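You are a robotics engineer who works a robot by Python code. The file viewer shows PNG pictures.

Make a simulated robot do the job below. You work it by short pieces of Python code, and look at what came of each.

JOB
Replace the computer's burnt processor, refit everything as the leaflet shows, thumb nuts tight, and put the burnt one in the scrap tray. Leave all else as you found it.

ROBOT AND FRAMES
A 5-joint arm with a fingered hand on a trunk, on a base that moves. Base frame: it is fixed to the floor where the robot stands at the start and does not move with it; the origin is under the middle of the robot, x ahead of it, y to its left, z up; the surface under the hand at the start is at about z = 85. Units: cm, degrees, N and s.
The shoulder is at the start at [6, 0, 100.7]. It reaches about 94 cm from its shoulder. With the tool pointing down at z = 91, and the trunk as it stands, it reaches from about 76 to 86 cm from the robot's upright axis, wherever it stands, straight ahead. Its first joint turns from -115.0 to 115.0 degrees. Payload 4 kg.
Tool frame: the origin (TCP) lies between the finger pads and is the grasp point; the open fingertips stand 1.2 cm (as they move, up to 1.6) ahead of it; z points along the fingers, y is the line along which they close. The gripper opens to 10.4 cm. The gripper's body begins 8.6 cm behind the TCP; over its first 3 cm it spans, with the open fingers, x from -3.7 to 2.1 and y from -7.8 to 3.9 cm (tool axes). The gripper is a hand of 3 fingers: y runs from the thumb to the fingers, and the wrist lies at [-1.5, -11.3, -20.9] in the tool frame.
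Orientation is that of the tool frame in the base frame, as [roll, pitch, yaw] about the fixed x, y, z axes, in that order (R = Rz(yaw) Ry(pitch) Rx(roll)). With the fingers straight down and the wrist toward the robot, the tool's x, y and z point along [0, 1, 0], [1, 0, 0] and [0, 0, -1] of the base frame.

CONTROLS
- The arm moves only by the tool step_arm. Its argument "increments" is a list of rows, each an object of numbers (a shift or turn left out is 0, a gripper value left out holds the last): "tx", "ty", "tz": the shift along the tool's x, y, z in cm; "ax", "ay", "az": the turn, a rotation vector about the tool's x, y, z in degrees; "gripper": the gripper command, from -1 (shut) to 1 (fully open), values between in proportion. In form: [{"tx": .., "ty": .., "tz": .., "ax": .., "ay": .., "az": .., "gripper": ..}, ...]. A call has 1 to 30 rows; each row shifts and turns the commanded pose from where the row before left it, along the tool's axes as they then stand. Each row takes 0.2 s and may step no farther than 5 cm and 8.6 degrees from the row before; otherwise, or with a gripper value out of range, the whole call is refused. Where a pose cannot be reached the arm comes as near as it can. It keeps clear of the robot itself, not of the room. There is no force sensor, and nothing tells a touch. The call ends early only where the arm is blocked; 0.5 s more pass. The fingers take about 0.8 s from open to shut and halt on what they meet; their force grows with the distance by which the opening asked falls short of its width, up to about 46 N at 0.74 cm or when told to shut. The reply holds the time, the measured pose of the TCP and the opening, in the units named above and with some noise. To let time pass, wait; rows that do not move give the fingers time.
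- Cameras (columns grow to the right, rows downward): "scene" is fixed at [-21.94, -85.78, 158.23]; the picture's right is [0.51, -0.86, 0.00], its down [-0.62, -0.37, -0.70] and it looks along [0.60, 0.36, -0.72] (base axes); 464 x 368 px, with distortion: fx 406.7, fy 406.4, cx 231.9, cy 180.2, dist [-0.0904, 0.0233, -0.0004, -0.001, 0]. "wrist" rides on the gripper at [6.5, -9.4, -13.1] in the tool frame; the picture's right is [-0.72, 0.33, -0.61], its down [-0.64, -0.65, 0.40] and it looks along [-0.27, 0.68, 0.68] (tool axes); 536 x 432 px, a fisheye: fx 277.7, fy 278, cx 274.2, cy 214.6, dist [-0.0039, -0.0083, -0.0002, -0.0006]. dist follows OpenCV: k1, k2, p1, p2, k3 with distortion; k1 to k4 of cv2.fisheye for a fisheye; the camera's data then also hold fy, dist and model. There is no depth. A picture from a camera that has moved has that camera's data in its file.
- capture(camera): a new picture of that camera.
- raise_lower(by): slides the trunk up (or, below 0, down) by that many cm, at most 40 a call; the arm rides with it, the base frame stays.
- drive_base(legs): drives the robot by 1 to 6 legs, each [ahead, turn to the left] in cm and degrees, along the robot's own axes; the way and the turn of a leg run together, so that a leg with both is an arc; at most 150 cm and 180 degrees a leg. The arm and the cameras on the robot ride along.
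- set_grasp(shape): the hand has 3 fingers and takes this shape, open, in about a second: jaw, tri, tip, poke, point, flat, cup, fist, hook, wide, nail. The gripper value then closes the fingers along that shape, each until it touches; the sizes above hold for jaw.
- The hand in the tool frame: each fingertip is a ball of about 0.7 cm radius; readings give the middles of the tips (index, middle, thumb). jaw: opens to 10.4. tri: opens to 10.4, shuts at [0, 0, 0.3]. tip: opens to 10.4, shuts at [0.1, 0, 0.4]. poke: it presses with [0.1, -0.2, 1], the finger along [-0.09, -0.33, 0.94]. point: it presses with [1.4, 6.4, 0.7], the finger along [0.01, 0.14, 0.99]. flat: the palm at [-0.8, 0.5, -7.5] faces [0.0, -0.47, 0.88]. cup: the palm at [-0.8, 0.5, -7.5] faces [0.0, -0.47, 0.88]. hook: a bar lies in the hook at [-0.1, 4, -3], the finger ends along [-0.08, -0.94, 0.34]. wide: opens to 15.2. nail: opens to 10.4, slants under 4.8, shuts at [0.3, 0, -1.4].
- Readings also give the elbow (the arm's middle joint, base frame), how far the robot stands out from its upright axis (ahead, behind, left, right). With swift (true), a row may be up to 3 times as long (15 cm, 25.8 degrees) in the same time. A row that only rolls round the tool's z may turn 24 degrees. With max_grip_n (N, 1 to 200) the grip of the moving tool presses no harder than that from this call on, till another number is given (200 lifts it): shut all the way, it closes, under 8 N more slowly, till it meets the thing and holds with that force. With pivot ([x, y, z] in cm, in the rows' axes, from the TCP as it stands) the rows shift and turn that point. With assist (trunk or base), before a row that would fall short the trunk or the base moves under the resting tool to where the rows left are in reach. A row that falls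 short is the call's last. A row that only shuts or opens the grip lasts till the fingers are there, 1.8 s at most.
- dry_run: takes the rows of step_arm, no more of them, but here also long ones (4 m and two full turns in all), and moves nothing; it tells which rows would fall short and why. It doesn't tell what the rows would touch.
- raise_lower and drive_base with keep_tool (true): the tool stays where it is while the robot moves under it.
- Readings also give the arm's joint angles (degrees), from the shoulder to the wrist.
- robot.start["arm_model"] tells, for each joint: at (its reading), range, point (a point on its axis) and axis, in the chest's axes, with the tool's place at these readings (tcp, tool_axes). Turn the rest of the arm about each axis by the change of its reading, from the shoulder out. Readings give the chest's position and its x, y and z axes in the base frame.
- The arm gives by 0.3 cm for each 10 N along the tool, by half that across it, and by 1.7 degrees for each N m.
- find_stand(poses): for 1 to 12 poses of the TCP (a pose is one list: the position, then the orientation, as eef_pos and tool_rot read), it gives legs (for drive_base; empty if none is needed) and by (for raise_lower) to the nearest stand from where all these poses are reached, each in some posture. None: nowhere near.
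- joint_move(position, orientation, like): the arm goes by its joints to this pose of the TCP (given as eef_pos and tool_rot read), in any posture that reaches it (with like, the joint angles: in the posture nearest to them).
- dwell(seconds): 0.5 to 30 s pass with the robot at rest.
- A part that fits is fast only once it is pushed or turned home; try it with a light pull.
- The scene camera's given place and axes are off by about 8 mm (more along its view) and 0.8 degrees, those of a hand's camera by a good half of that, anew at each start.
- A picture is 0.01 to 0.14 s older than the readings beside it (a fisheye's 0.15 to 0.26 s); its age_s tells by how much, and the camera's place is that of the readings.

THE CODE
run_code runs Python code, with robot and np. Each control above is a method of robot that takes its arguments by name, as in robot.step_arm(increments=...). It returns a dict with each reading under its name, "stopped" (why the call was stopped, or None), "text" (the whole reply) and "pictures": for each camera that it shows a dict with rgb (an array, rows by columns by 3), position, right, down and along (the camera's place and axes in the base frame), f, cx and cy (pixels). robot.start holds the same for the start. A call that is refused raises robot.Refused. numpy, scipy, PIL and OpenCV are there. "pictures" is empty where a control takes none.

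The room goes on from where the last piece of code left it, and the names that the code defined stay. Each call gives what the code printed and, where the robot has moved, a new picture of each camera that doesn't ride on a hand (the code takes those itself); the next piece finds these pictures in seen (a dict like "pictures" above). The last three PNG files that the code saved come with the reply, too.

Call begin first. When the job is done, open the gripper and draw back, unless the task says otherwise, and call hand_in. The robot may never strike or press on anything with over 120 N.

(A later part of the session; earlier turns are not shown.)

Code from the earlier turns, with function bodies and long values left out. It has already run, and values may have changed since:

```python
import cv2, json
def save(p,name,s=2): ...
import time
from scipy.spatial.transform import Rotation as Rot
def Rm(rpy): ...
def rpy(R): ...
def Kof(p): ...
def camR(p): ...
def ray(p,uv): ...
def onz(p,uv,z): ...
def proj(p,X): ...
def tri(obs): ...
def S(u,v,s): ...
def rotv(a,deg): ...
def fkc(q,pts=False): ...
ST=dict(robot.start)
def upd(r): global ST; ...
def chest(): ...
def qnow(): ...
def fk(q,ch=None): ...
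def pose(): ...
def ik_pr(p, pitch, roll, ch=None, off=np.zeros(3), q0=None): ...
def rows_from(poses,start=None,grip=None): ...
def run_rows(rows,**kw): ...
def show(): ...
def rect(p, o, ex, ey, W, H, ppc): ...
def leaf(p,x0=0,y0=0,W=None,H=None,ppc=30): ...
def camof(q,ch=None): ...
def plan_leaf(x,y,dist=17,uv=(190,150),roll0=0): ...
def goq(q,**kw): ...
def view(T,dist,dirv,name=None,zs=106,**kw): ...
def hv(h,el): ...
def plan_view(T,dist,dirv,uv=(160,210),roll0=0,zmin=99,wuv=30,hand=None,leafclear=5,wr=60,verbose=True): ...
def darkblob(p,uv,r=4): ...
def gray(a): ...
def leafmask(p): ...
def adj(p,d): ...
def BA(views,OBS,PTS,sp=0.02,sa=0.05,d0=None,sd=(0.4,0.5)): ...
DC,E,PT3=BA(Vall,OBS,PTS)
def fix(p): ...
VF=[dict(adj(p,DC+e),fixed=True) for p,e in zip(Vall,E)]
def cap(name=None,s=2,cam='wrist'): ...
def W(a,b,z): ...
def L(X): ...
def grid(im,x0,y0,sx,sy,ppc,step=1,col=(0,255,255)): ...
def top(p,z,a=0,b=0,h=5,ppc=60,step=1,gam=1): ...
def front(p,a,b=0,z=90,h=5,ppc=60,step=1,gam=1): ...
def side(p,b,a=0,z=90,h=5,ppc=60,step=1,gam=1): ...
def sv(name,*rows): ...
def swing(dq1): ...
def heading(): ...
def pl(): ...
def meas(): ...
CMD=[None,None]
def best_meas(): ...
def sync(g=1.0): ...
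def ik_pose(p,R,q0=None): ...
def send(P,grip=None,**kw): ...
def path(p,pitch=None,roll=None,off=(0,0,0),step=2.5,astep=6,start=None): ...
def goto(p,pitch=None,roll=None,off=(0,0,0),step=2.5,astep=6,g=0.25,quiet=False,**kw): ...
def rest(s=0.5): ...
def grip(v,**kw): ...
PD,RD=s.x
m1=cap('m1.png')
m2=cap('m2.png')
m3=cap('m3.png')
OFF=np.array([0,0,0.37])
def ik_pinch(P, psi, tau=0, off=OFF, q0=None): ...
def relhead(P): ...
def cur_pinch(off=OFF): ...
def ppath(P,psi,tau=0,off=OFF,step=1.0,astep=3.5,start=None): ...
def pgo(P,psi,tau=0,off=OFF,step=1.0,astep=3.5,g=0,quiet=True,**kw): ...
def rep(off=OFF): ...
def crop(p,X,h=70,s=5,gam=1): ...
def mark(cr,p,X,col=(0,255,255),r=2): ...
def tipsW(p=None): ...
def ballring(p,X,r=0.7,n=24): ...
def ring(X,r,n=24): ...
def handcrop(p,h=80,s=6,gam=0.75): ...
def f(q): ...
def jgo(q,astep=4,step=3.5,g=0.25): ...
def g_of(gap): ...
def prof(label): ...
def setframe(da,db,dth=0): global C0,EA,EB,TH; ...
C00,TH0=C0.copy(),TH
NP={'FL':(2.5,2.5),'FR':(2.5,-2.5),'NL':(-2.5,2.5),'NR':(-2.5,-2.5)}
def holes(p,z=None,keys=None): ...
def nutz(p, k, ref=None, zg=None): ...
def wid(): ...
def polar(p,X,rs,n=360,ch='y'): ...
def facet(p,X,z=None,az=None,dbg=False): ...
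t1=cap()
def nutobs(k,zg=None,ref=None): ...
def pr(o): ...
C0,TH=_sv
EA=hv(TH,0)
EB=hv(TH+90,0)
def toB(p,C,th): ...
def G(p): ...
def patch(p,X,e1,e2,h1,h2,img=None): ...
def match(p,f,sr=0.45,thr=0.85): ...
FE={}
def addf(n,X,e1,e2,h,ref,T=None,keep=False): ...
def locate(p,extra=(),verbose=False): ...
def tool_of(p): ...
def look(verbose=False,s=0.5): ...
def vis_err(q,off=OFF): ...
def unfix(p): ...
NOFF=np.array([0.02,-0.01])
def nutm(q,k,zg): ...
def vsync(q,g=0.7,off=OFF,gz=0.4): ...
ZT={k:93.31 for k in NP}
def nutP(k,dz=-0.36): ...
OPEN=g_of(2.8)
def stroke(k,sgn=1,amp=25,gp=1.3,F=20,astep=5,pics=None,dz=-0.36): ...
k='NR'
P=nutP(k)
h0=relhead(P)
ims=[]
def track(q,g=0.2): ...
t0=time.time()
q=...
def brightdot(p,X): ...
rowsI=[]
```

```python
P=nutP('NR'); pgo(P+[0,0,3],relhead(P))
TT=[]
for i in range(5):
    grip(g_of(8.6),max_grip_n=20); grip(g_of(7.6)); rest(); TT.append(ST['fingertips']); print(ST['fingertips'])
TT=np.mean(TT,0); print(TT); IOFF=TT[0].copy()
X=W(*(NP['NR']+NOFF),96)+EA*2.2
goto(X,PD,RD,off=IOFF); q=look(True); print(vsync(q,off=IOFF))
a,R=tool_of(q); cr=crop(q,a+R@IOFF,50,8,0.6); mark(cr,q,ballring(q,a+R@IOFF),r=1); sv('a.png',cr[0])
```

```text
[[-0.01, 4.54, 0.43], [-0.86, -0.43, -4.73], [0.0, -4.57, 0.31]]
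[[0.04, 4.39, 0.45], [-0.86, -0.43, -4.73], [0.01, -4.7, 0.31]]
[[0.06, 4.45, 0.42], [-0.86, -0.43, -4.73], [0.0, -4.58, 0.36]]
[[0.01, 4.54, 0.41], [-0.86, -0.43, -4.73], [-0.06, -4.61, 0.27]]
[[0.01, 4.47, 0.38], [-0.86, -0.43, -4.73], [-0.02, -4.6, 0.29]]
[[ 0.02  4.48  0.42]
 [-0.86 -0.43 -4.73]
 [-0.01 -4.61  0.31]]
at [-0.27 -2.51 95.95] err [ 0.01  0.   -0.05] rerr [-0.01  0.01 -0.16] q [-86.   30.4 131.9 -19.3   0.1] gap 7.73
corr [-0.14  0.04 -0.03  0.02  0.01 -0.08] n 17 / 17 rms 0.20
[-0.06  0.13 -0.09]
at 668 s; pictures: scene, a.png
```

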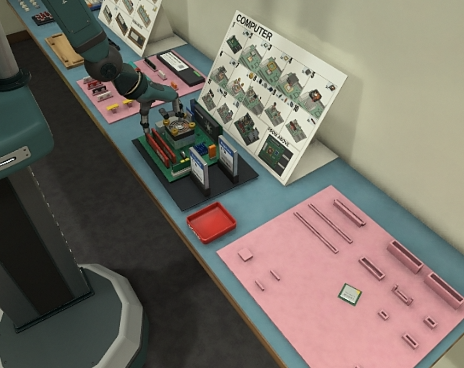

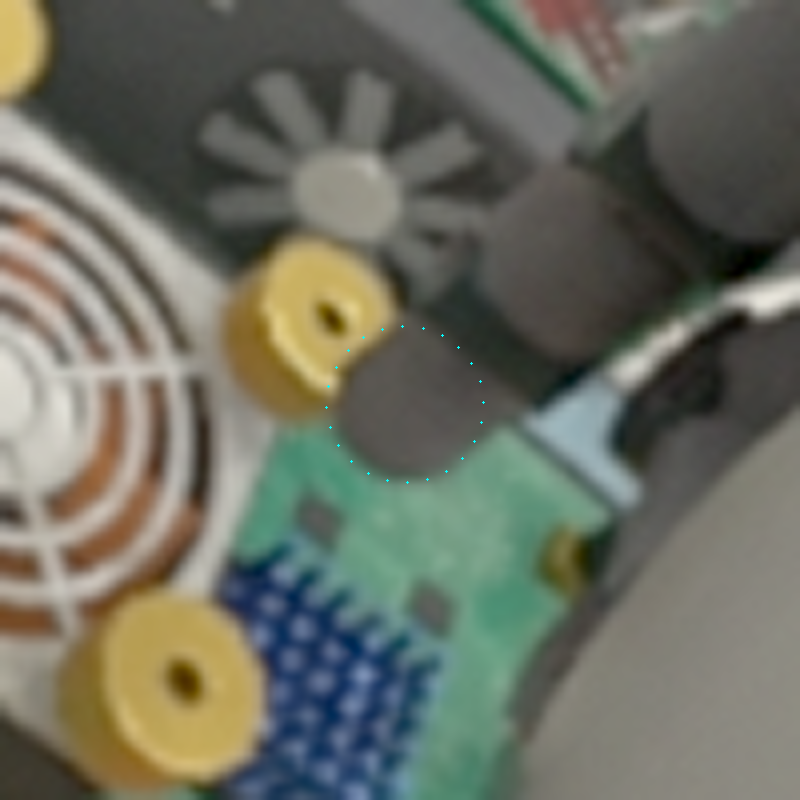

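```python
def orbit_pts(k,z,r,a0,deg,r_out=2.0,n=24):
    Cn=W(*(np.array(NP[k])+NOFF),z); sg=np.sign(deg); N=int(abs(deg)/360*n); pts=[]
    pol=lambda rr,t: Cn+rr*hv(TH+t,0)
    pts.append(pol((r_out+r)/2,a0)); pts.append(pol(r,a0))
    for i in range(1,N+1): pts.append(pol(r,a0+deg*i/N))
    pts.append(pol(r,a0+deg)); pts.append(pol(r_out,a0+deg))
    return pts
def follow(pts,off,pitch=None,roll=None,**kw):
    q,_=ik_pose(*CMD); P=[]
    for X in pts:
        q,ok=ik_pr(X,PD if pitch is None else pitch,RD if roll is None else roll,off=off,q0=q); assert ok; P.append(fk(q))
    return send(P,**kw)
A0=-45  # the finger starts beyond and right of the nut, where it hides nothing
def orb_start(k,z,a0=A0): return W(*(np.array(NP[k])+NOFF),z)+2.0*hv(TH+a0,0)
z=93.05
goto(orb_start('NR',96),PD,RD,off=IOFF,g=0,quiet=True); goto(orb_start('NR',z),PD,RD,off=IOFF,step=0.7,g=0,quiet=True)
q=look(True); print(vsync(q,off=IOFF),nutm(q,'NR',ZT['NR'])); ims=[]
def icrop(q,k,h=45,s=5):
    cr=crop(q,W(*NP[k],93.2),h,s,0.7); a,R=tool_of(q); mark(cr,q,ballring(q,a+R@IOFF),r=1); return cr[0]
ims.append(icrop(q,'NR'))
pts=orbit_pts('NR',z,1.43,A0,360)
for seg in(pts[:2],pts[2:10],pts[10:18],pts[18:26],pts[26:]):
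    follow(seg,IOFF); q=look(); print(vis_err(q,IOFF),ST['fingertips'][0],q['corr'][:2]); ims.append(icrop(q,'NR'))
print(nutm(q,'NR',ZT['NR']+0.05)); sv('a.png',ims[:3],ims[3:])
```

```text
corr [ 0.04  0.07  0.03  0.01 -0.02 -0.03] n 15 / 15 rms 0.18
[ 0.1  -0.04  0.01] {'z': 93.46209488017692, 'e': 0.010222139627940769, 'ph': -10.5, 'amp': 3.7}
[ 0.01 -0.   -0.03] [-0.02, 4.54, 0.42] [-0.04  0.01]
[-0.04  0.05  0.03] [0.01, 4.44, 0.43] [-0.08  0.16]
[-0.19  0.02  0.13] [0.03, 4.51, 0.44] [-0.05  0.12]
[-0.13 -0.04 -0.08] [-0.04, 4.64, 0.26] [-0.02  0.  ]
[-0.21 -0.13 -0.04] [-0.01, 4.46, 0.5] [-0.07 -0.  ]
{'z': 93.47994364576097, 'e': 0.012600416091207113, 'ph': 7.0, 'amp': 3.0}
at 680 s; pictures: scene, a.png
```

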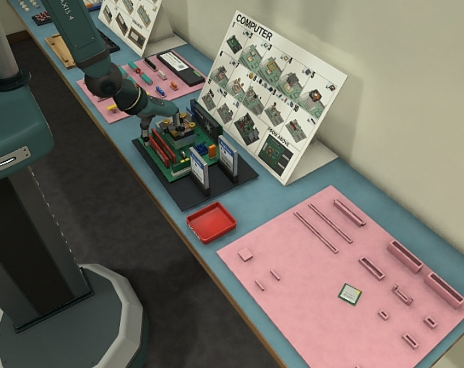

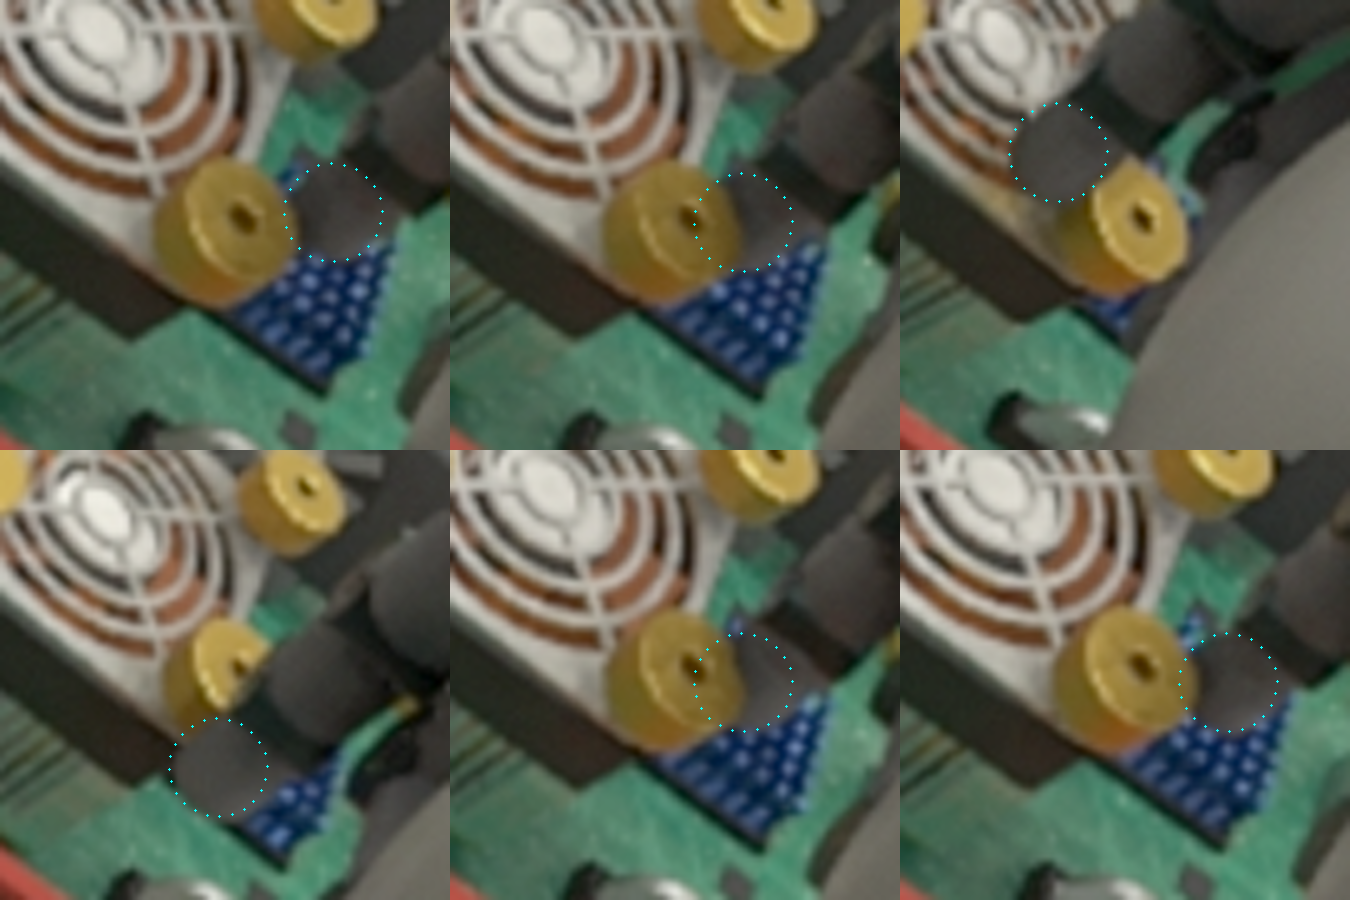

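```python
def orbit(k,deg,r,z=93.05,n=24,a0=A0,mid=False):
    goto(orb_start(k,z,a0),PD,RD,off=IOFF,step=0.7,g=0,quiet=True)
    pts=orbit_pts(k,z,r,a0,deg,n=n); errs=[]
    segs=[pts[i:i+8] for i in range(0,len(pts),8)] if mid else [pts]
    for seg in segs:
        follow(seg,IOFF); pm,Rn=pose(); e=pm-CMD[0]; errs.append(np.array([e@EA,e@EB,e[2]]))
        if mid: print('   ',L(seg[-1])[:2]-NP[k],errs[-1],ST['fingertips'][0])
    if deg%360: 
        X=CMD[0]+CMD[1]@IOFF
        follow([W(*(np.array(NP[k])+NOFF),z)+2.0*hv(TH+a0+deg-t*np.sign(deg),0) for t in np.arange(20,abs(deg)%360+1,20)]+[orb_start(k,z,a0)],IOFF)
    q=look(); m=nutm(q,k,ZT[k]); ve=vsync(q,off=IOFF); track(q)
    print(k,'orbit',deg,'r',r,'| z %.3f side %.2f'%(m['z'],m['e']),'ve',ve,'corr',q['corr'][[0,1,5]],'n',q['n']); 
    if m['e']<0.15: ZT[k]=m['z']
    return m,q
vsync(q,off=IOFF)
m,q=orbit('NR',360,1.3,mid=True)
sv('a.png',icrop(q,'NR'))
```

```text
[0.94 0.91] [0.22 0.08 0.03] [-0.01, 4.46, 0.5]
    [-1.24  0.33] [0.08 0.13 0.04] [-0.05, 4.3, 0.43]
    [ 0.36 -1.27] [ 0.18 -0.05  0.2 ] [-0.03, 4.68, 0.43]
    [ 1.43 -1.42] [ 0.24 -0.09  0.06] [-0.02, 4.45, 0.43]
NR orbit 360 r 1.3 | z 93.502 side 0.01 ve [0.13 0.04 0.1 ] corr [ 0.06 -0.06 -0.05] n 15
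at 689 s; pictures: scene, a.png
```

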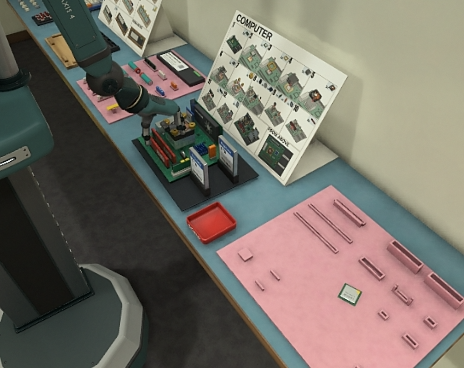

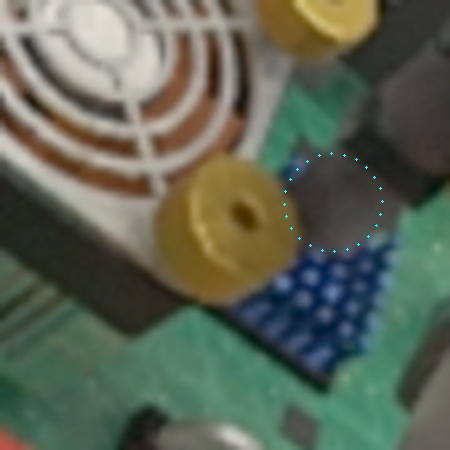

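```python
goto(orb_start('NR',96),PD,RD,off=IOFF,quiet=True,g=0); grip(OPEN)
P=W(*(NP['NR']+NOFF),92.97); h0=relhead(P)
pgo(P+[0,0,3],h0-15); pgo(P,h0-15,step=0.7); q=look(True); print(vsync(q),nutm(q,'NR',ZT['NR'])); pgo(P,h0-15); ims=[handcrop(q,45,5)[0]]
grip(g_of(2.0)); grip(g_of(1.35),max_grip_n=6); q=look(); print(wid(),vis_err(q),nutm(q,'NR',ZT['NR'])); ims.append(handcrop(q,45,5)[0])
pgo(P+[0,0,0.3],h0-15,step=0.15); q=look(); print(wid(),vis_err(q),nutm(q,'NR',ZT['NR']+0.1)); ims.append(handcrop(q,45,5)[0])
sv('a.png',ims)
```

```text
corr [ 0.06  0.02  0.   -0.02 -0.01  0.09] n 15 / 15 rms 0.23
[-0.04  0.05  0.05] {'z': 93.52918577678577, 'e': 0.038274117367248756, 'ph': 13.5, 'amp': 8.4}
1.43 [0.03 0.03 0.04] {'z': 93.56504321383102, 'e': 0.03100396177474158, 'ph': -13.6, 'amp': 1.5}
1.43 [ 0.03 -0.02 -0.15] {'z': 93.49941438293634, 'e': 0.08743206265835003, 'ph': -13.5, 'amp': 7.9}
at 698 s; pictures: scene, a.png
```

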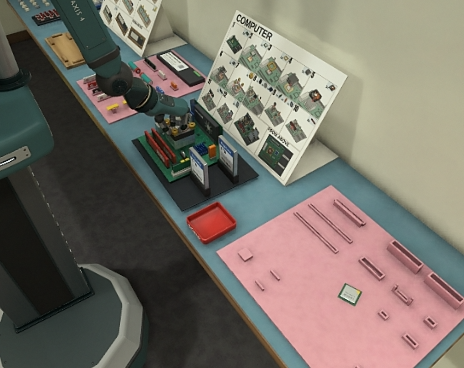

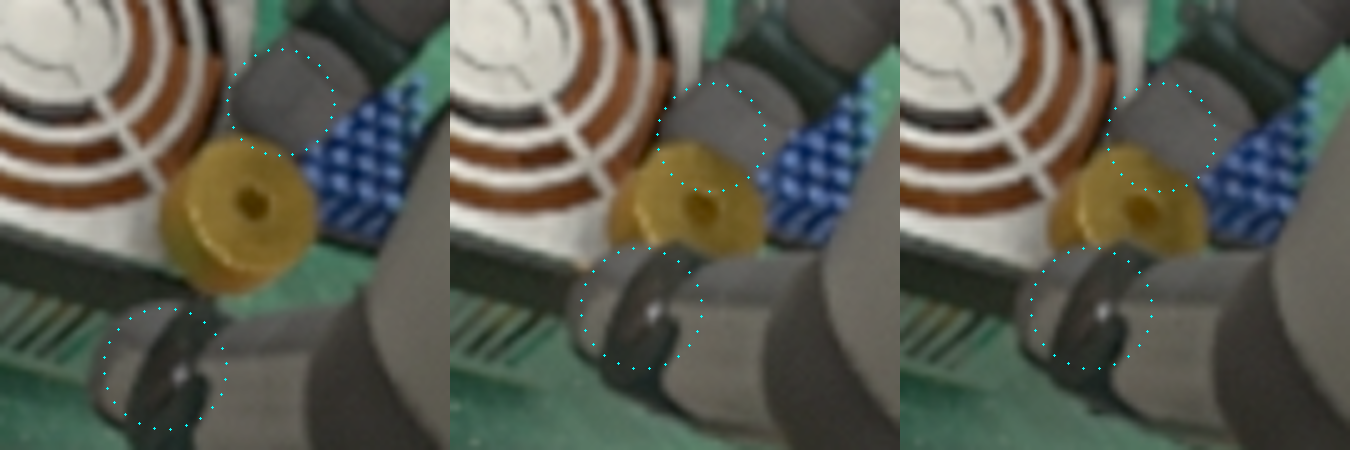

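```python
pgo(P,h0-15,step=0.3); grip(OPEN,max_grip_n=20); pgo(P+[0,0,3],h0)
grip(g_of(8.6)); grip(g_of(7.6)); ZT['NR']=93.51
goto(orb_start('NR',96),PD,RD,off=IOFF,g=0,quiet=True); goto(orb_start('NR',93.0),PD,RD,off=IOFF,step=0.7,g=0,quiet=True)
q=look(True); print(vsync(q,off=IOFF),nutm(q,'NR',ZT['NR']))
m,q=orbit('NR',360,1.12,z=93.0,mid=True)
sv('a.png',icrop(q,'NR'))
```

```text
corr [-0.09  0.02 -0.03  0.   -0.01  0.05] n 15 / 15 rms 0.24
[0.09 0.06 0.03] {'z': 93.51287757972611, 'e': 0.023606042431719366, 'ph': -6.2, 'amp': 6.0}
    [0.81 0.78] [ 0.08 -0.18  0.16] [0.24, 4.71, 0.46]
    [-1.06  0.28] [-0.3   0.05 -0.05] [-0.15, 4.36, 0.43]
    [ 0.31 -1.09] [ 0.06 -0.05 -0.03] [-0.03, 5.04, 0.31]
    [ 1.43 -1.42] [-0.1  -0.09 -0.08] [0.13, 4.19, 0.47]
NR orbit 360 r 1.12 | z 93.553 side 0.02 ve [-0.09  0.05 -0.03] corr [ 0.01  0.19 -0.07] n 15
at 715 s; pictures: scene, a.png
```

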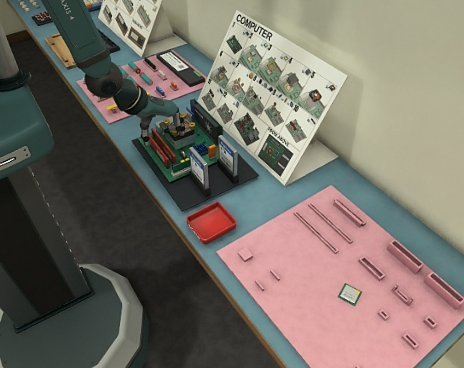

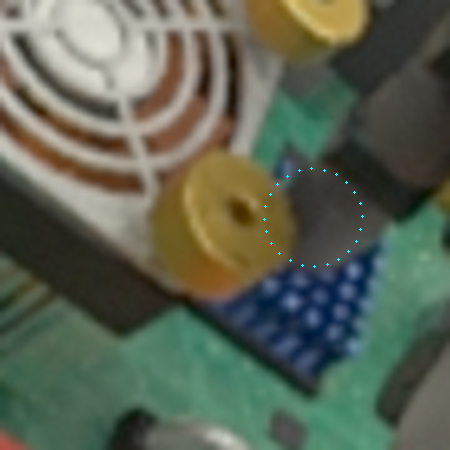

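```python
def close_soft(gp=1.3,F=10):
    grip(g_of(2.0),max_grip_n=F); grip(g_of(gp),max_grip_n=F); return wid()
def zpin(k): return max(92.96,ZT[k]-0.6)
def stroke(k,sgn=1,amp=28,gp=1.3,F=10,astep=5,see=True):
    P=W(*(np.array(NP[k])+NOFF),zpin(k)); h0=relhead(P); pgo(P,h0-sgn*amp,astep=5.5)
    w1_=close_soft(gp,F)
    if w1_<0.85:
        grip(OPEN); print('  reclose',w1_); w1_=close_soft(gp,F)
    pgo(P,h0+sgn*amp,astep=astep); w2_=wid(); ft=np.array(ST['fingertips']); pm,Rn=pose(); e=pm+Rn@OFF-P
    grip(OPEN); print(k,'wid',w1_,w2_,'x',ft[0,0],ft[2,0],'enderr',np.array([e@EA,e@EB,e[2]]),end=' ')
    if not see: print(); return None,None
    if sgn>0: pgo(P,h0-amp,astep=5.5)
    q=look(); m=nutm(q,k,ZT[k]); ve=vsync(q); track(q)
    if m['e']<0.12: ZT[k]=0.4*ZT[k]+0.6*m['z']
    print('| z %.3f side %.2f ph %.1f amp %.0f'%(m['z'],m['e'],m['ph'],m['amp']),'ve',ve,'corr',q['corr'][[0,1,5]],'n',q['n'])
    return m,q
def pulltest(k,d=-15,lift=0.35):
    P=W(*(np.array(NP[k])+NOFF),zpin(k)); h0=relhead(P); pgo(P,h0+d)
    close_soft(1.35,6); q0=look(); m0=nutm(q0,k,ZT[k]); e0=vis_err(q0)
    pgo(P+[0,0,lift],h0+d,step=0.18); q=look(); m=nutm(q,k,ZT[k]+0.12); e1=vis_err(q)
    print('pull: nut z %.2f -> %.2f'%(m0['z'],m['z']),'hand lag %.2f'%(e1[2]-e0[2]),'wid',wid())
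    free=m['z']-m0['z']>0.2
    if not free: pgo(P,h0+d,step=0.35); grip(OPEN)
    return free,q0,q
goto(orb_start('NR',96),PD,RD,off=IOFF,quiet=True,g=0); grip(OPEN)
k='NR'; P=W(*(NP[k]+NOFF),zpin(k)); h0=relhead(P)
pgo(P+[0,0,3],h0-28); pgo(P,h0-28,step=0.7); q=look(True); print(vsync(q),nutm(q,k,ZT[k])); track(q)
for j in range(3):
    for i in range(3): m,q=stroke(k)
    if m['e']>0.12: break
    free,q0,q=pulltest(k)
    if free: break
sv('a.png',handcrop(q,70,6)[0])
```

```text
corr [-0.07 -0.08 -0.02 -0.01 -0.01  0.12] n 16 / 16 rms 0.23
[-0.15 -0.11  0.04] {'z': 93.55229938899132, 'e': 0.031104162458715733, 'ph': -11.8, 'amp': 7.4}
NR wid 1.31 1.28 x 0.18 0.07 enderr [ 0.17 -0.09 -0.02] | z 93.563 side 0.02 ph 1.6 amp 10 ve [0.03 0.04 0.08] corr [-0.11 -0.1  -0.02] n 16
NR wid 1.34 0.63 x 0.21 0.11 enderr [-0.06  0.08 -0.07] | z 93.600 side 0.02 ph 3.7 amp 10 ve [ 0.   -0.09 -0.05] corr [ 0.02  0.04 -0.02] n 16
NR wid 1.47 1.44 x 0.08 0.07 enderr [-0.04  0.01 -0.05] | z 93.583 side 0.02 ph -5.6 amp 7 ve [-0.02  0.05  0.03] corr [-0.02  0.01 -0.06] n 16
pull: nut z 93.61 -> 93.63 hand lag -0.12 wid 1.57
NR wid 1.39 1.35 x 0.05 -0.01 enderr [ 0.18 -0.17 -0.18] | z 93.596 side 0.01 ph -5.4 amp 10 ve [ 0.03 -0.03  0.07] corr [ 0.   -0.02  0.07] n 16
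NR wid 1.19 1.2 x 0.06 -0.1 enderr [0.16 0.04 0.03] | z 93.562 side 0.00 ph -12.4 amp 5 ve [ 0.   -0.02 -0.01] corr [-0.06  0.01  0.04] n 16
NR wid 1.26 1.24 x 0.13 0.01 enderr [ 0.08  0.09 -0.  ] | z 93.632 side 0.01 ph 4.1 amp 10 ve [ 0.09  0.01 -0.03] corr [ 0.15 -0.03  0.06] n 16
pull: nut z 93.59 -> 93.83 hand lag -0.01 wid 1.37
at 795 s; pictures: scene, a.png
```

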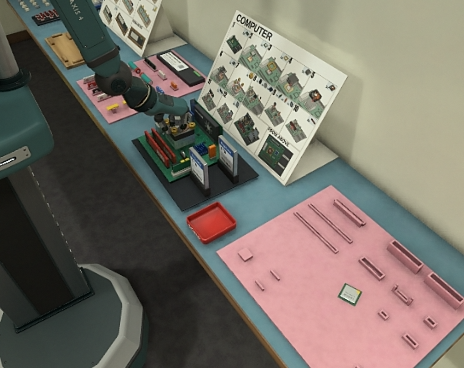

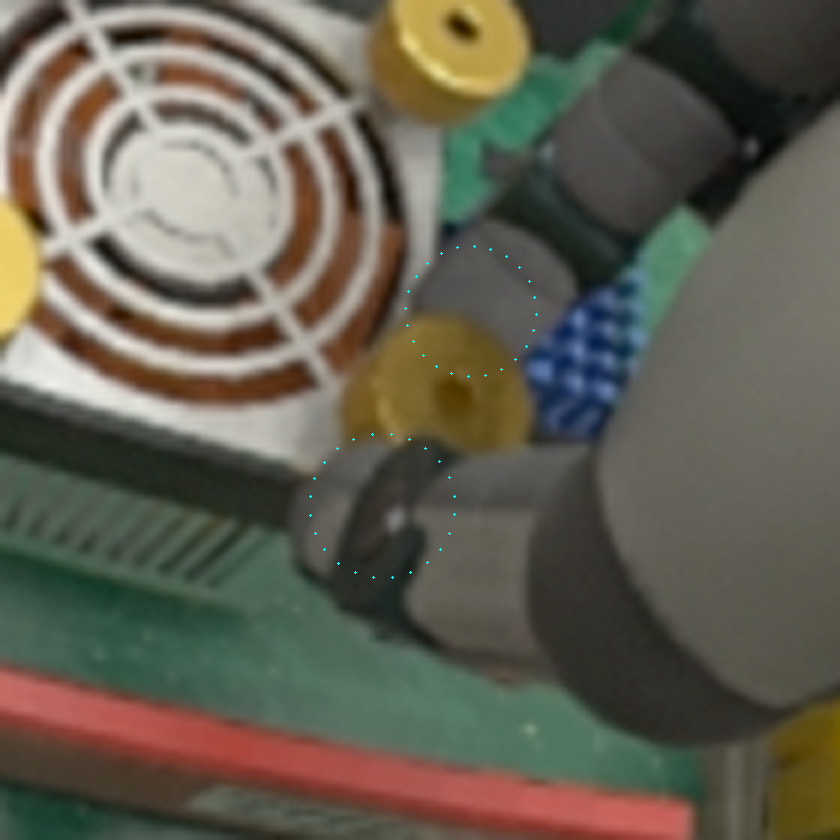

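```python
P,ps,_=cur_pinch(); pgo(P+[0,0,0.7],ps,step=0.25); q=look(True); ims=[handcrop(q,60,5)[0]]; print(wid(),nutm(q,'NR',94.6))
pgo(P+[0,0,4],ps); q=look(True); ims.append(handcrop(q,60,5)[0]); print(wid()); qstud=q
sv('a.png',ims)
sv('b.png',top(q,92.72,-2.5,-2.5,h=2,ppc=200,step=0.5))
```

```text
corr [ 0.04  0.05 -0.03 -0.01  0.   -0.1 ] n 15 / 15 rms 0.19
1.38 {'z': 94.50612431084113, 'e': 0.19154160386122432, 'ph': -0.2, 'amp': 5.9}
corr [ 0.04  0.01 -0.02 -0.01  0.    0.1 ] n 14 / 14 rms 0.17
1.38
at 798 s; pictures: scene, a.png, b.png
```

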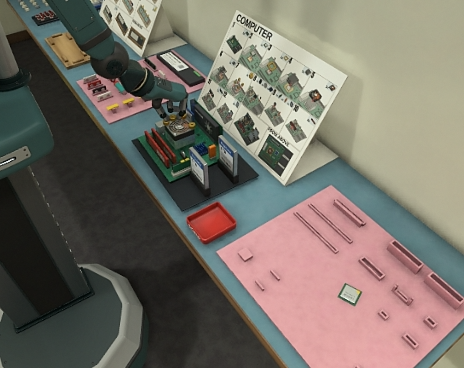

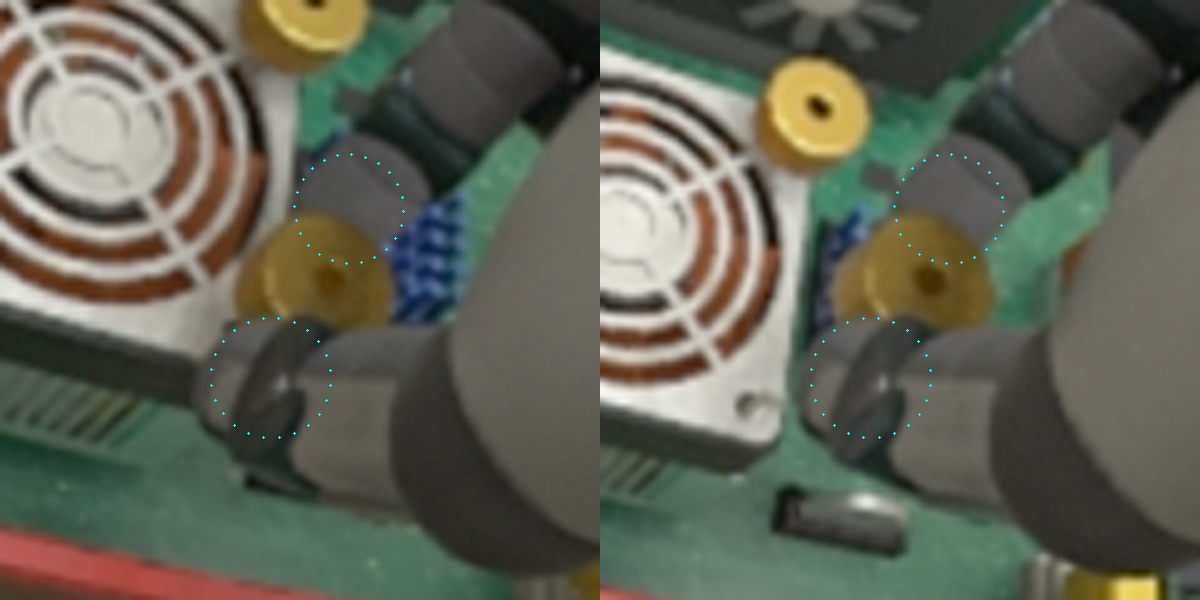

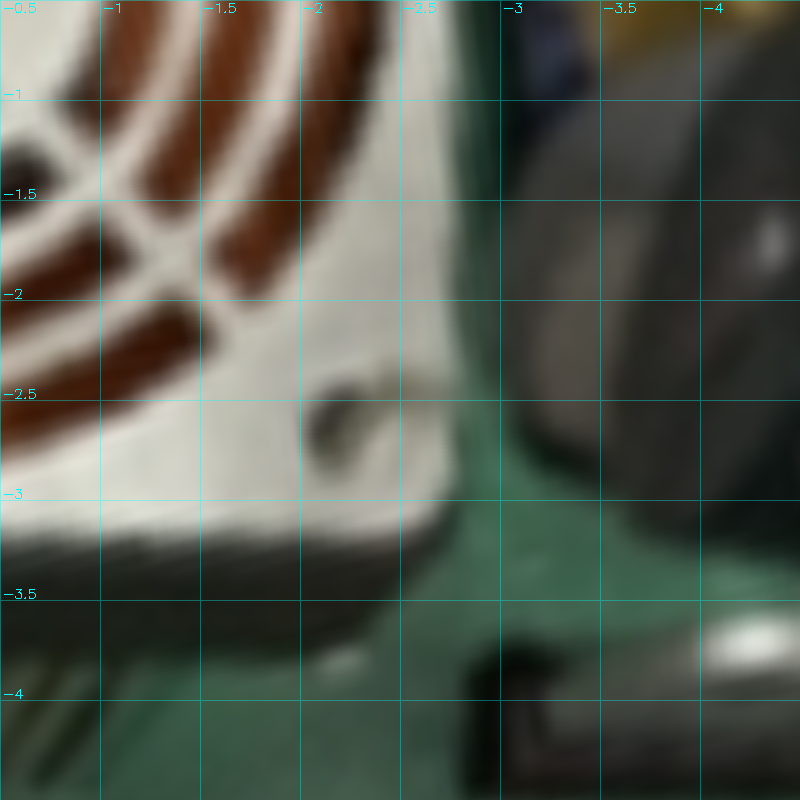

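```python
def carry(X,zs=101,off=OFF,step=2.5,zstop=None):
    a=CMD[0]+CMD[1]@off
    P=path([a[0],a[1],max(zs,a[2])],off=off,step=1.5) if a[2]<zs-0.01 else []
    P+=path([X[0],X[1],max(zs,X[2])],off=off,step=step,start=P[-1] if P else None)
    if X[2]<zs: P+=path(X,off=off,step=1.5,start=P[-1])
    send(P)
SPOT={'NR':(7.0,-37.5),'NL':(2.5,-37.5),'FR':(7.0,-42),'FL':(2.5,-42)}
carry(W(*SPOT['NR'],90)); rest(); rep(); n1=cap('a.png')
def sweep(pa,pb,a,b,h,zs,ppc=20):
    out=[]
    for z in zs:
        A=gray(rect(pa,W(a+h,b+h,z),-EB,-EA,2*h,2*h,ppc)); B=gray(rect(pb,W(a+h,b+h,z),-EB,-EA,2*h,2*h,ppc))
        A=cv2.GaussianBlur(A,(0,0),1.5)-cv2.GaussianBlur(A,(0,0),12); B=cv2.GaussianBlur(B,(0,0),1.5)-cv2.GaussianBlur(B,(0,0),12)
        out.append((A*B).sum()/np.sqrt((A*A).sum()*(B*B).sum()))
    i=int(np.argmax(out)); return round(zs[i],2),round(float(out[i]),2)
zs=np.arange(85,87.5,0.04)
for nm,(a,b,h) in dict(edge=(0,-34.5,1.5),corner=(-9.5,-35,1.2),pad=(-5.2,-39.3,2),mat=(1,-38,2.5),mat2=(2,-44,3),ridge=(-2.8,-46.7,1.8)).items():
    print(nm,[sweep(p1,p2,a,b,h,zs) for p1,p2 in((m1,m2),(m1,m3),(m2,m3),(n1,m3),(n1,m2))])
```

```text
at [  7.08 -37.59  90.18] err [ 0.08 -0.09  0.18] rerr [-0.01  0.08  0.08] gap 1.67 tips [-0.04  1.45  0.31] [ 0.01 -1.33  0.2 ]
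edge [(np.float64(85.52), 0.99), (np.float64(86.84), 0.42), (np.float64(87.48), 0.4), (np.float64(86.88), 0.42), (np.float64(85.0), 0.99)]
code53:15: RuntimeWarning: invalid value encountered in scalar divide
  out.append((A*B).sum()/np.sqrt((A*A).sum()*(B*B).sum()))
corner [(np.float64(85.48), 0.96), (np.float64(85.0), 0.13), (np.float64(85.0), 0.02), (np.float64(85.0), nan), (np.float64(85.0), nan)]
pad [(np.float64(86.12), 0.6), (np.float64(86.56), 0.38), (np.float64(87.12), 0.8), (np.float64(86.12), 0.44), (np.float64(86.44), 0.31)]
mat [(np.float64(85.68), 0.7), (np.float64(85.88), 0.64), (np.float64(86.4), 0.54), (np.float64(85.56), 0.45), (np.float64(85.56), 0.44)]
mat2 [(np.float64(85.24), 0.76), (np.float64(85.32), 0.46), (np.float64(86.36), 0.78), (np.float64(87.48), 0.15), (np.float64(86.88), 0.11)]
ridge [(np.float64(85.96), 0.91), (np.float64(86.76), 0.59), (np.float64(87.48), 0.8), (np.float64(86.2), 0.64), (np.float64(85.32), 0.52)]
at 805 s; pictures: scene, a.png
```

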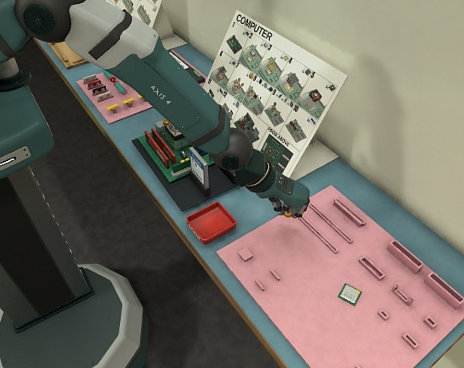

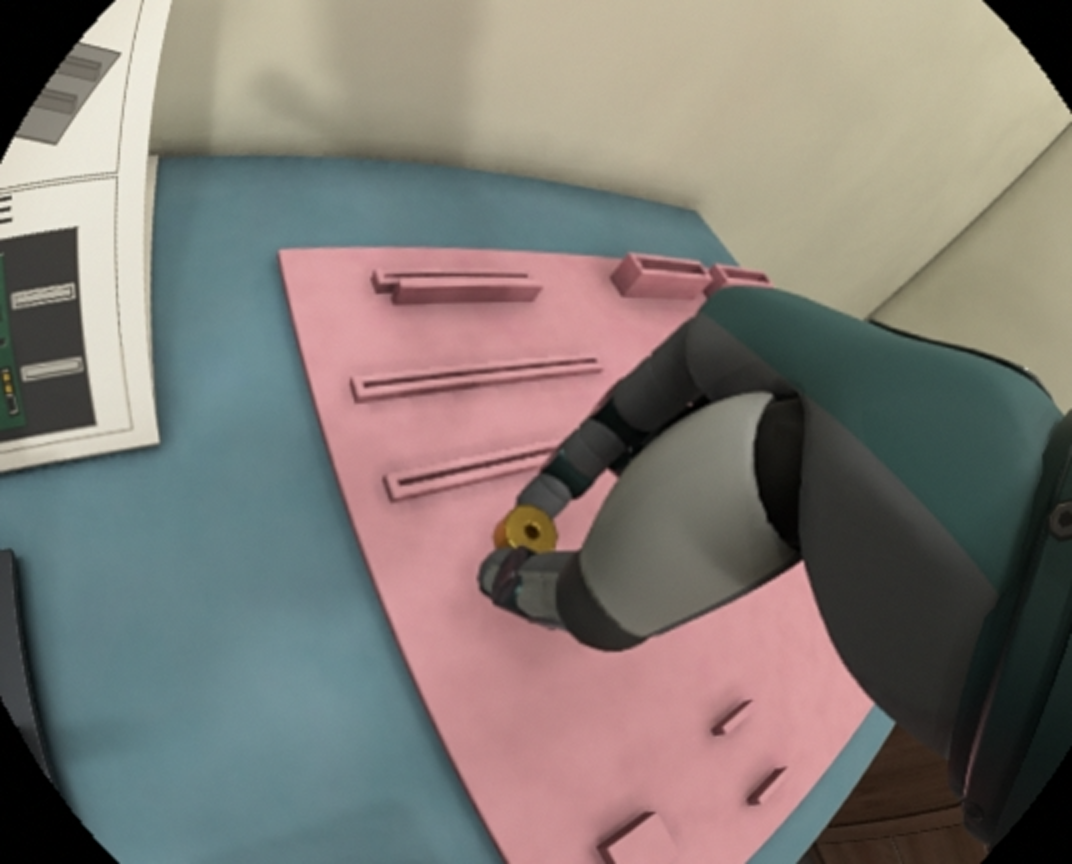

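```python
sync(0.4)
for z in(87.2,86.8,86.6,86.45):
    goto(W(*SPOT['NR'],z),off=OFF,step=0.6,g=0,quiet=True); rest(); rep()
grip(g_of(2.2),max_grip_n=6); grip(OPEN); rest(); a1=cap()
goto(W(*SPOT['NR'],90),off=OFF,step=1,quiet=True); goto(W(SPOT['NR'][0]+3,SPOT['NR'][1]-9,90),PD,RD,off=OFF); rest(); a2=cap()
def findnut(p,X,r=1.2):
    im=rect(p,X+EA*2+EB*2,-EB,-EA,4,4,30).astype(float); y=np.minimum(im[...,0],im[...,1])-im[...,2]
    m=(y>35).astype(np.uint8); m=cv2.morphologyEx(m,cv2.MORPH_CLOSE,np.ones((15,15),np.uint8)); m=cv2.erode(m,np.ones((21,21),np.uint8))
    if m.sum()==0: return None
    v=cv2.GaussianBlur(im[...,0],(0,0),4)-cv2.GaussianBlur(im[...,0],(0,0),10); v[m==0]=999; j,i=np.unravel_index(v.argmin(),v.shape)
    return darkblob(p,proj(p,X+EA*(2-(j+.5)/30)+EB*(2-(i+.5)/30))[0],4)
X=W(*SPOT['NR'],86.9); Y,e=tri([(p,findnut(p,X)) for p in(a1,a2)]); print(L(Y),e)
sv('a.png',[crop(a1,X,60,5)[0],crop(a2,X,60,5)[0]])
NUTW={'NR':Y}
```

```text
at [  6.96 -37.43  87.03] err [-0.04  0.07 -0.17] rerr [0.1  0.06 0.06] gap 1.38 tips [0.01 1.44 0.4 ] [ 0.13 -1.41  0.28]
at [  6.93 -37.53  86.69] err [-0.07 -0.03 -0.11] rerr [0.09 0.05 0.06] gap 1.38 tips [0.12 1.43 0.36] [ 0.01 -1.34  0.32]
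at [  7.01 -37.53  86.6 ] err [ 0.01 -0.03 -0.  ] rerr [0.09 0.05 0.06] gap 1.31 tips [0.06 1.37 0.39] [ 0.04 -1.4   0.24]
at [  7.   -37.48  86.38] err [-0.    0.02 -0.07] rerr [-0.01  0.05  0.06] gap 1.46 tips [-0.01  1.42  0.43] [ 0.12 -1.25  0.27]
at [ 10.08 -46.33  89.75] err [ 0.08  0.17 -0.25] rerr [0.19 0.11 0.1 ] q [-51.5  73.1  52.3  17.7   0.3] gap 2.66
[  6.74 -37.49  87.06] [0.04 0.04]
at 816 s; pictures: scene, a.png
```

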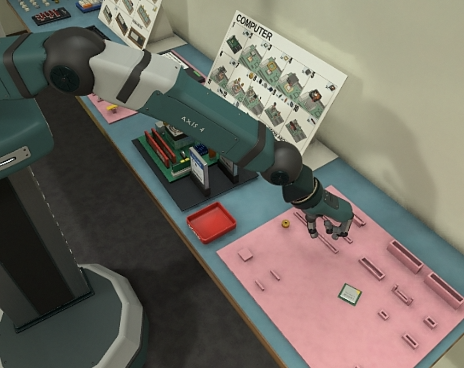

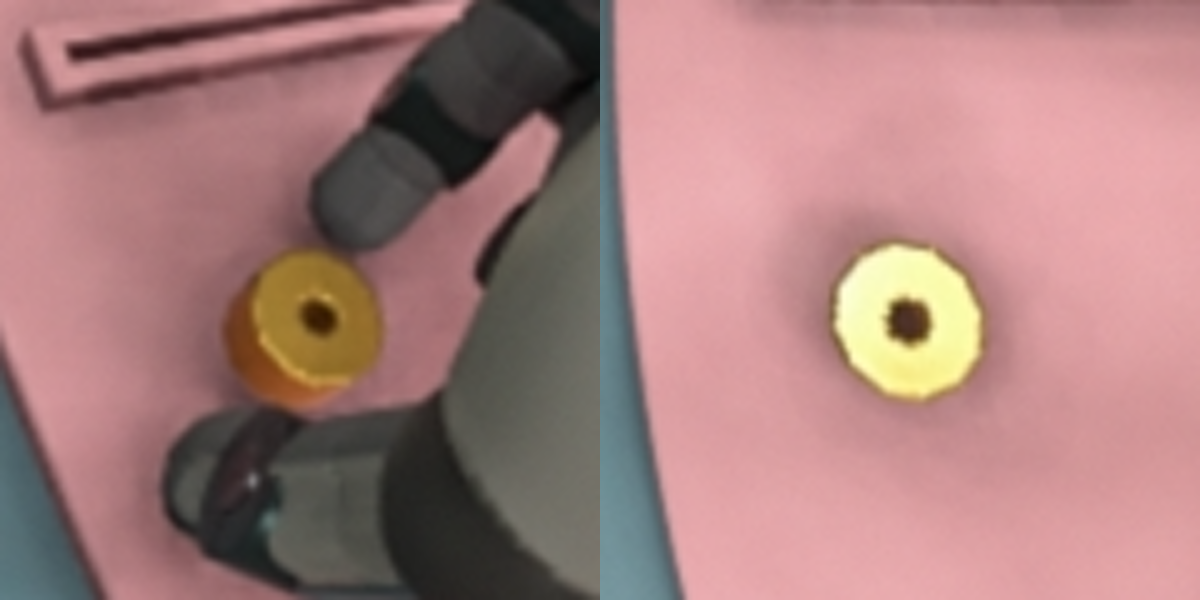

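```python
def approach(k,d=-28):
    P=W(*(NP[k]+NOFF),zpin(k)); h0=relhead(P)
    a=CMD[0]+CMD[1]@OFF
    if np.linalg.norm((a-P)[:2])>9:
        goto([a[0],a[1],max(a[2],101)],PD,RD,off=OFF,quiet=True); carry(P+[0,0,4]); sync(0.4)
    else:
        if a[2]<96: goto([a[0],a[1],96.5],off=OFF,quiet=True,g=0)
    pgo(P+[0,0,3],h0+d); q=look(True); print(vsync(q,g=1)); track(q,0.4)
    pgo(P+[0,0,1.6],h0+d); pgo(P,h0+d,step=0.6); q=look(True); print(vsync(q),nutm(q,k,ZT[k])); track(q)
    return q
k='NL'; ZT[k]=93.32; q=approach(k)
for i in range(3): m,q=stroke(k,amp=28,gp=1.2,F=20)
sv('a.png',handcrop(q,70,6)[0])
```

```text
corr [-0.01 -0.06 -0.03 -0.    0.01  0.02] n 13 / 13 rms 0.23
[-0.09 -0.09 -0.07]
corr [ 0.04  0.01  0.07 -0.01 -0.04  0.07] n 13 / 14 rms 0.21
[-0.02 -0.01  0.  ] {'z': 93.36783968721718, 'e': 0.010628732967368196, 'ph': 0.5, 'amp': 7.7}
NL wid 1.02 0.41 x 0.08 0.93 enderr [-0.03  0.37  0.2 ] | z 93.360 side 0.02 ph -0.3 amp 12 ve [-0.12  0.06 -0.01] corr [0.06 0.06 0.14] n 14
NL wid 1.19 -0.33 x 0.25 -0.08 enderr [-0.33  0.53  0.23] | z 93.346 side 0.02 ph -10.4 amp 4 ve [0.07 0.47 0.02] corr [ 0.01  0.48 -0.36] n 13
NL wid 1.02 -0.22 x 0.25 0.55 enderr [-0.18  0.06 -0.17] no fix
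| z 92.837 side 0.41 ph -4.8 amp 5 ve [ 0.09 -0.19  0.11] corr [0. 0. 0.] n 0
at 859 s; pictures: scene, a.png
```

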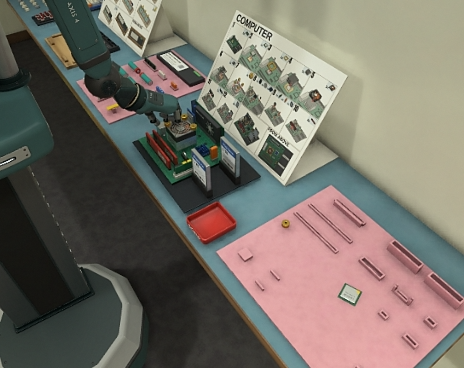

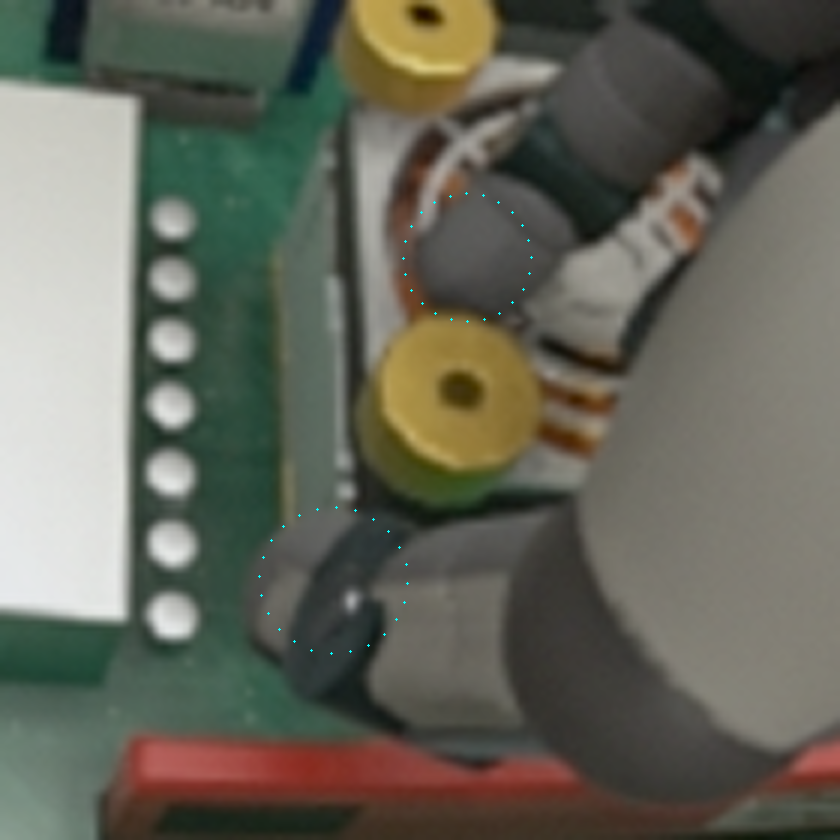

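```python
P,ps,_=cur_pinch(); pgo(P+[0,0,4],ps); sync(0.5); goto(W(-3,-3,100),PD,RD); rest(); p=cap()
def relocate(p,keys,z=93.33):
    global FE
    pts=np.array([L(onz(p,findnut(p,W(*NP[k],z)),z))[:2] for k in keys]); ref=np.array([NP[k]+NOFF for k in keys]); print(pts-ref)
    A=ref-ref.mean(0); B=pts-pts.mean(0); th=np.arctan2((A[:,0]*B[:,1]-A[:,1]*B[:,0]).sum(),(A*B).sum())
    Rr=np.array([[np.cos(th),-np.sin(th)],[np.sin(th),np.cos(th)]]); t=pts.mean(0)-Rr@ref.mean(0)
    setframe(t[0],t[1],np.degrees(th)); print('shift',t,np.degrees(th))
def refit(p):
    q=locate(p,verbose=True); d=q['corr']
    # move the frame so that the given camera agrees with the located one
    c=L(p['position'])[:2]; th=np.radians(-d[5]); Rr=np.array([[np.cos(th),-np.sin(th)],[np.sin(th),np.cos(th)]]); t=c-Rr@(c+d[:2])
    setframe(t[0],t[1],-d[5]); return q
relocate(p,['FL','FR','NL']); refit(p); q=locate(p,verbose=True)
print('total move',C0-C00,TH-TH0); print([nutm(q,k,93.33) for k in('FL','FR','NL')])
save(p,'a.png')
```

```text
at [ -2.82  -3.01 100.02] err [ 0.18 -0.01  0.02] rerr [-0.11 -0.09 -0.2 ] q [-85.2  25.9 128.8 -11.7  -0.2] gap 2.95
[[ 0.16 -0.65]
 [ 0.2  -0.7 ]
 [ 0.15 -0.7 ]]
shift [ 0.17 -0.69] 0.350589539512667
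corr [ 0.11 -0.02 -0.13  0.01  0.02 -0.07] n 17 / 17 rms 0.19
corr [ 0.    0.   -0.13  0.    0.02 -0.  ] n 17 / 17 rms 0.19
total move [-0.36 -0.81  0.  ] 0.699628092275006
[{'z': 93.33305560010488, 'e': 0.00307576573024961, 'ph': -3.6, 'amp': 3.8}, {'z': 93.33496922050834, 'e': 0.01522090761026407, 'ph': 0.8, 'amp': 6.4}, {'z': 93.38560387312084, 'e': 0.007465081569080057, 'ph': -6.8, 'amp': 4.4}]
at 863 s; pictures: scene, a.png
```

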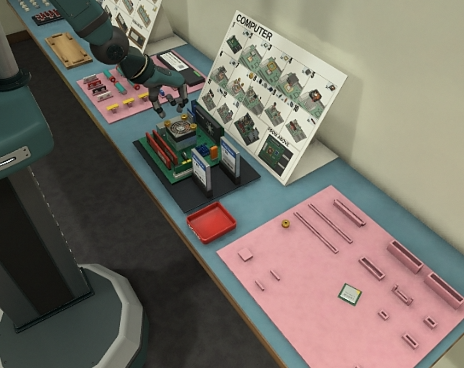

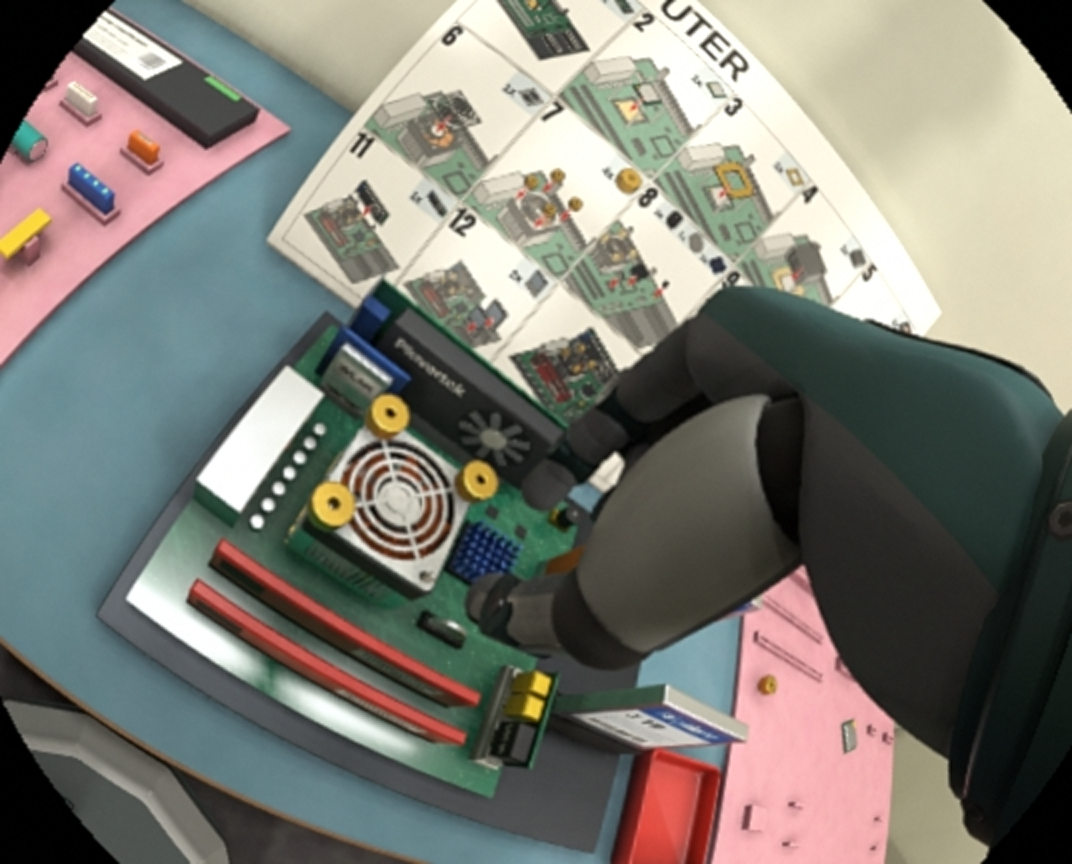

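```python
upd(robot.set_grasp(shape='tri')); OFF3=np.array([0,0.08,0.37])
grip(g_of(4.0),max_grip_n=10); grip(g_of(2.8))
def wid3():
    ft=np.array(ST['fingertips']); return round(float((ft[0,1]+ft[1,1])/2-ft[2,1]-1.4),2)
def handcrop3(p,h=45,s=5,gam=0.7):
    a,R=tool_of(p); cr=crop(p,a+[0,0,-0.5],h,s,gam); T=tipsW(p)
    for i in range(3): mark(cr,p,ballring(p,T[i]),r=1)
    return cr[0]
k='NL'; P=W(*(NP[k]+NOFF),92.98); h0=relhead(P)
pgo(P+[0,0,3],h0-8,off=OFF3); q=look(True); print(vsync(q,g=1,off=OFF3)); track(q,0.4)
pgo(P+[0,0,1.6],h0-8,off=OFF3); pgo(P,h0-8,off=OFF3,step=0.6); q=look(True); print(vsync(q,off=OFF3),nutm(q,k,93.35)); ims=[handcrop3(q)]
pgo(P,h0-8,off=OFF3)
grip(g_of(1.9)); grip(g_of(1.0),max_grip_n=10); q=look(); print(wid3(),ST['fingertips'],vis_err(q,OFF3)); ims.append(handcrop3(q))
pgo(P,h0+4,off=OFF3,astep=3); q=look(); print(wid3(),ST['fingertips'],vis_err(q,OFF3)); ims.append(handcrop3(q))
grip(g_of(2.8)); pgo(P,h0-8,off=OFF3); q=look(True); print(nutm(q,k,93.35)); ims.append(handcrop3(q))
sv('a.png',ims[:2],ims[2:])
```

```text
corr [ 0.04 -0.05 -0.02  0.02 -0.   -0.06] n 13 / 14 rms 0.18
[ 0.04 -0.11 -0.24]
corr [ 0.04 -0.08 -0.01 -0.01  0.   -0.04] n 13 / 14 rms 0.22
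[0.07 0.05 0.09] {'z': 93.36136380311088, 'e': 0.01064269396194853, 'ph': -13.3, 'amp': 6.2}
1.06 [[0.79, 1.3, 0.31], [-0.8, 1.27, 0.38], [0.09, -1.17, 0.21]] [0.03 0.05 0.07]
1.12 [[0.93, 1.27, 0.32], [-0.92, 1.37, 0.34], [0.09, -1.2, 0.33]] [-0.06  0.14  0.1 ]
corr [ 0.03  0.06 -0.14  0.04  0.03 -0.13] n 13 / 14 rms 0.23
{'z': 93.34955882246754, 'e': 0.010915129383473356, 'ph': -8.3, 'amp': 7.8}
at 879 s; pictures: scene, a.png
```

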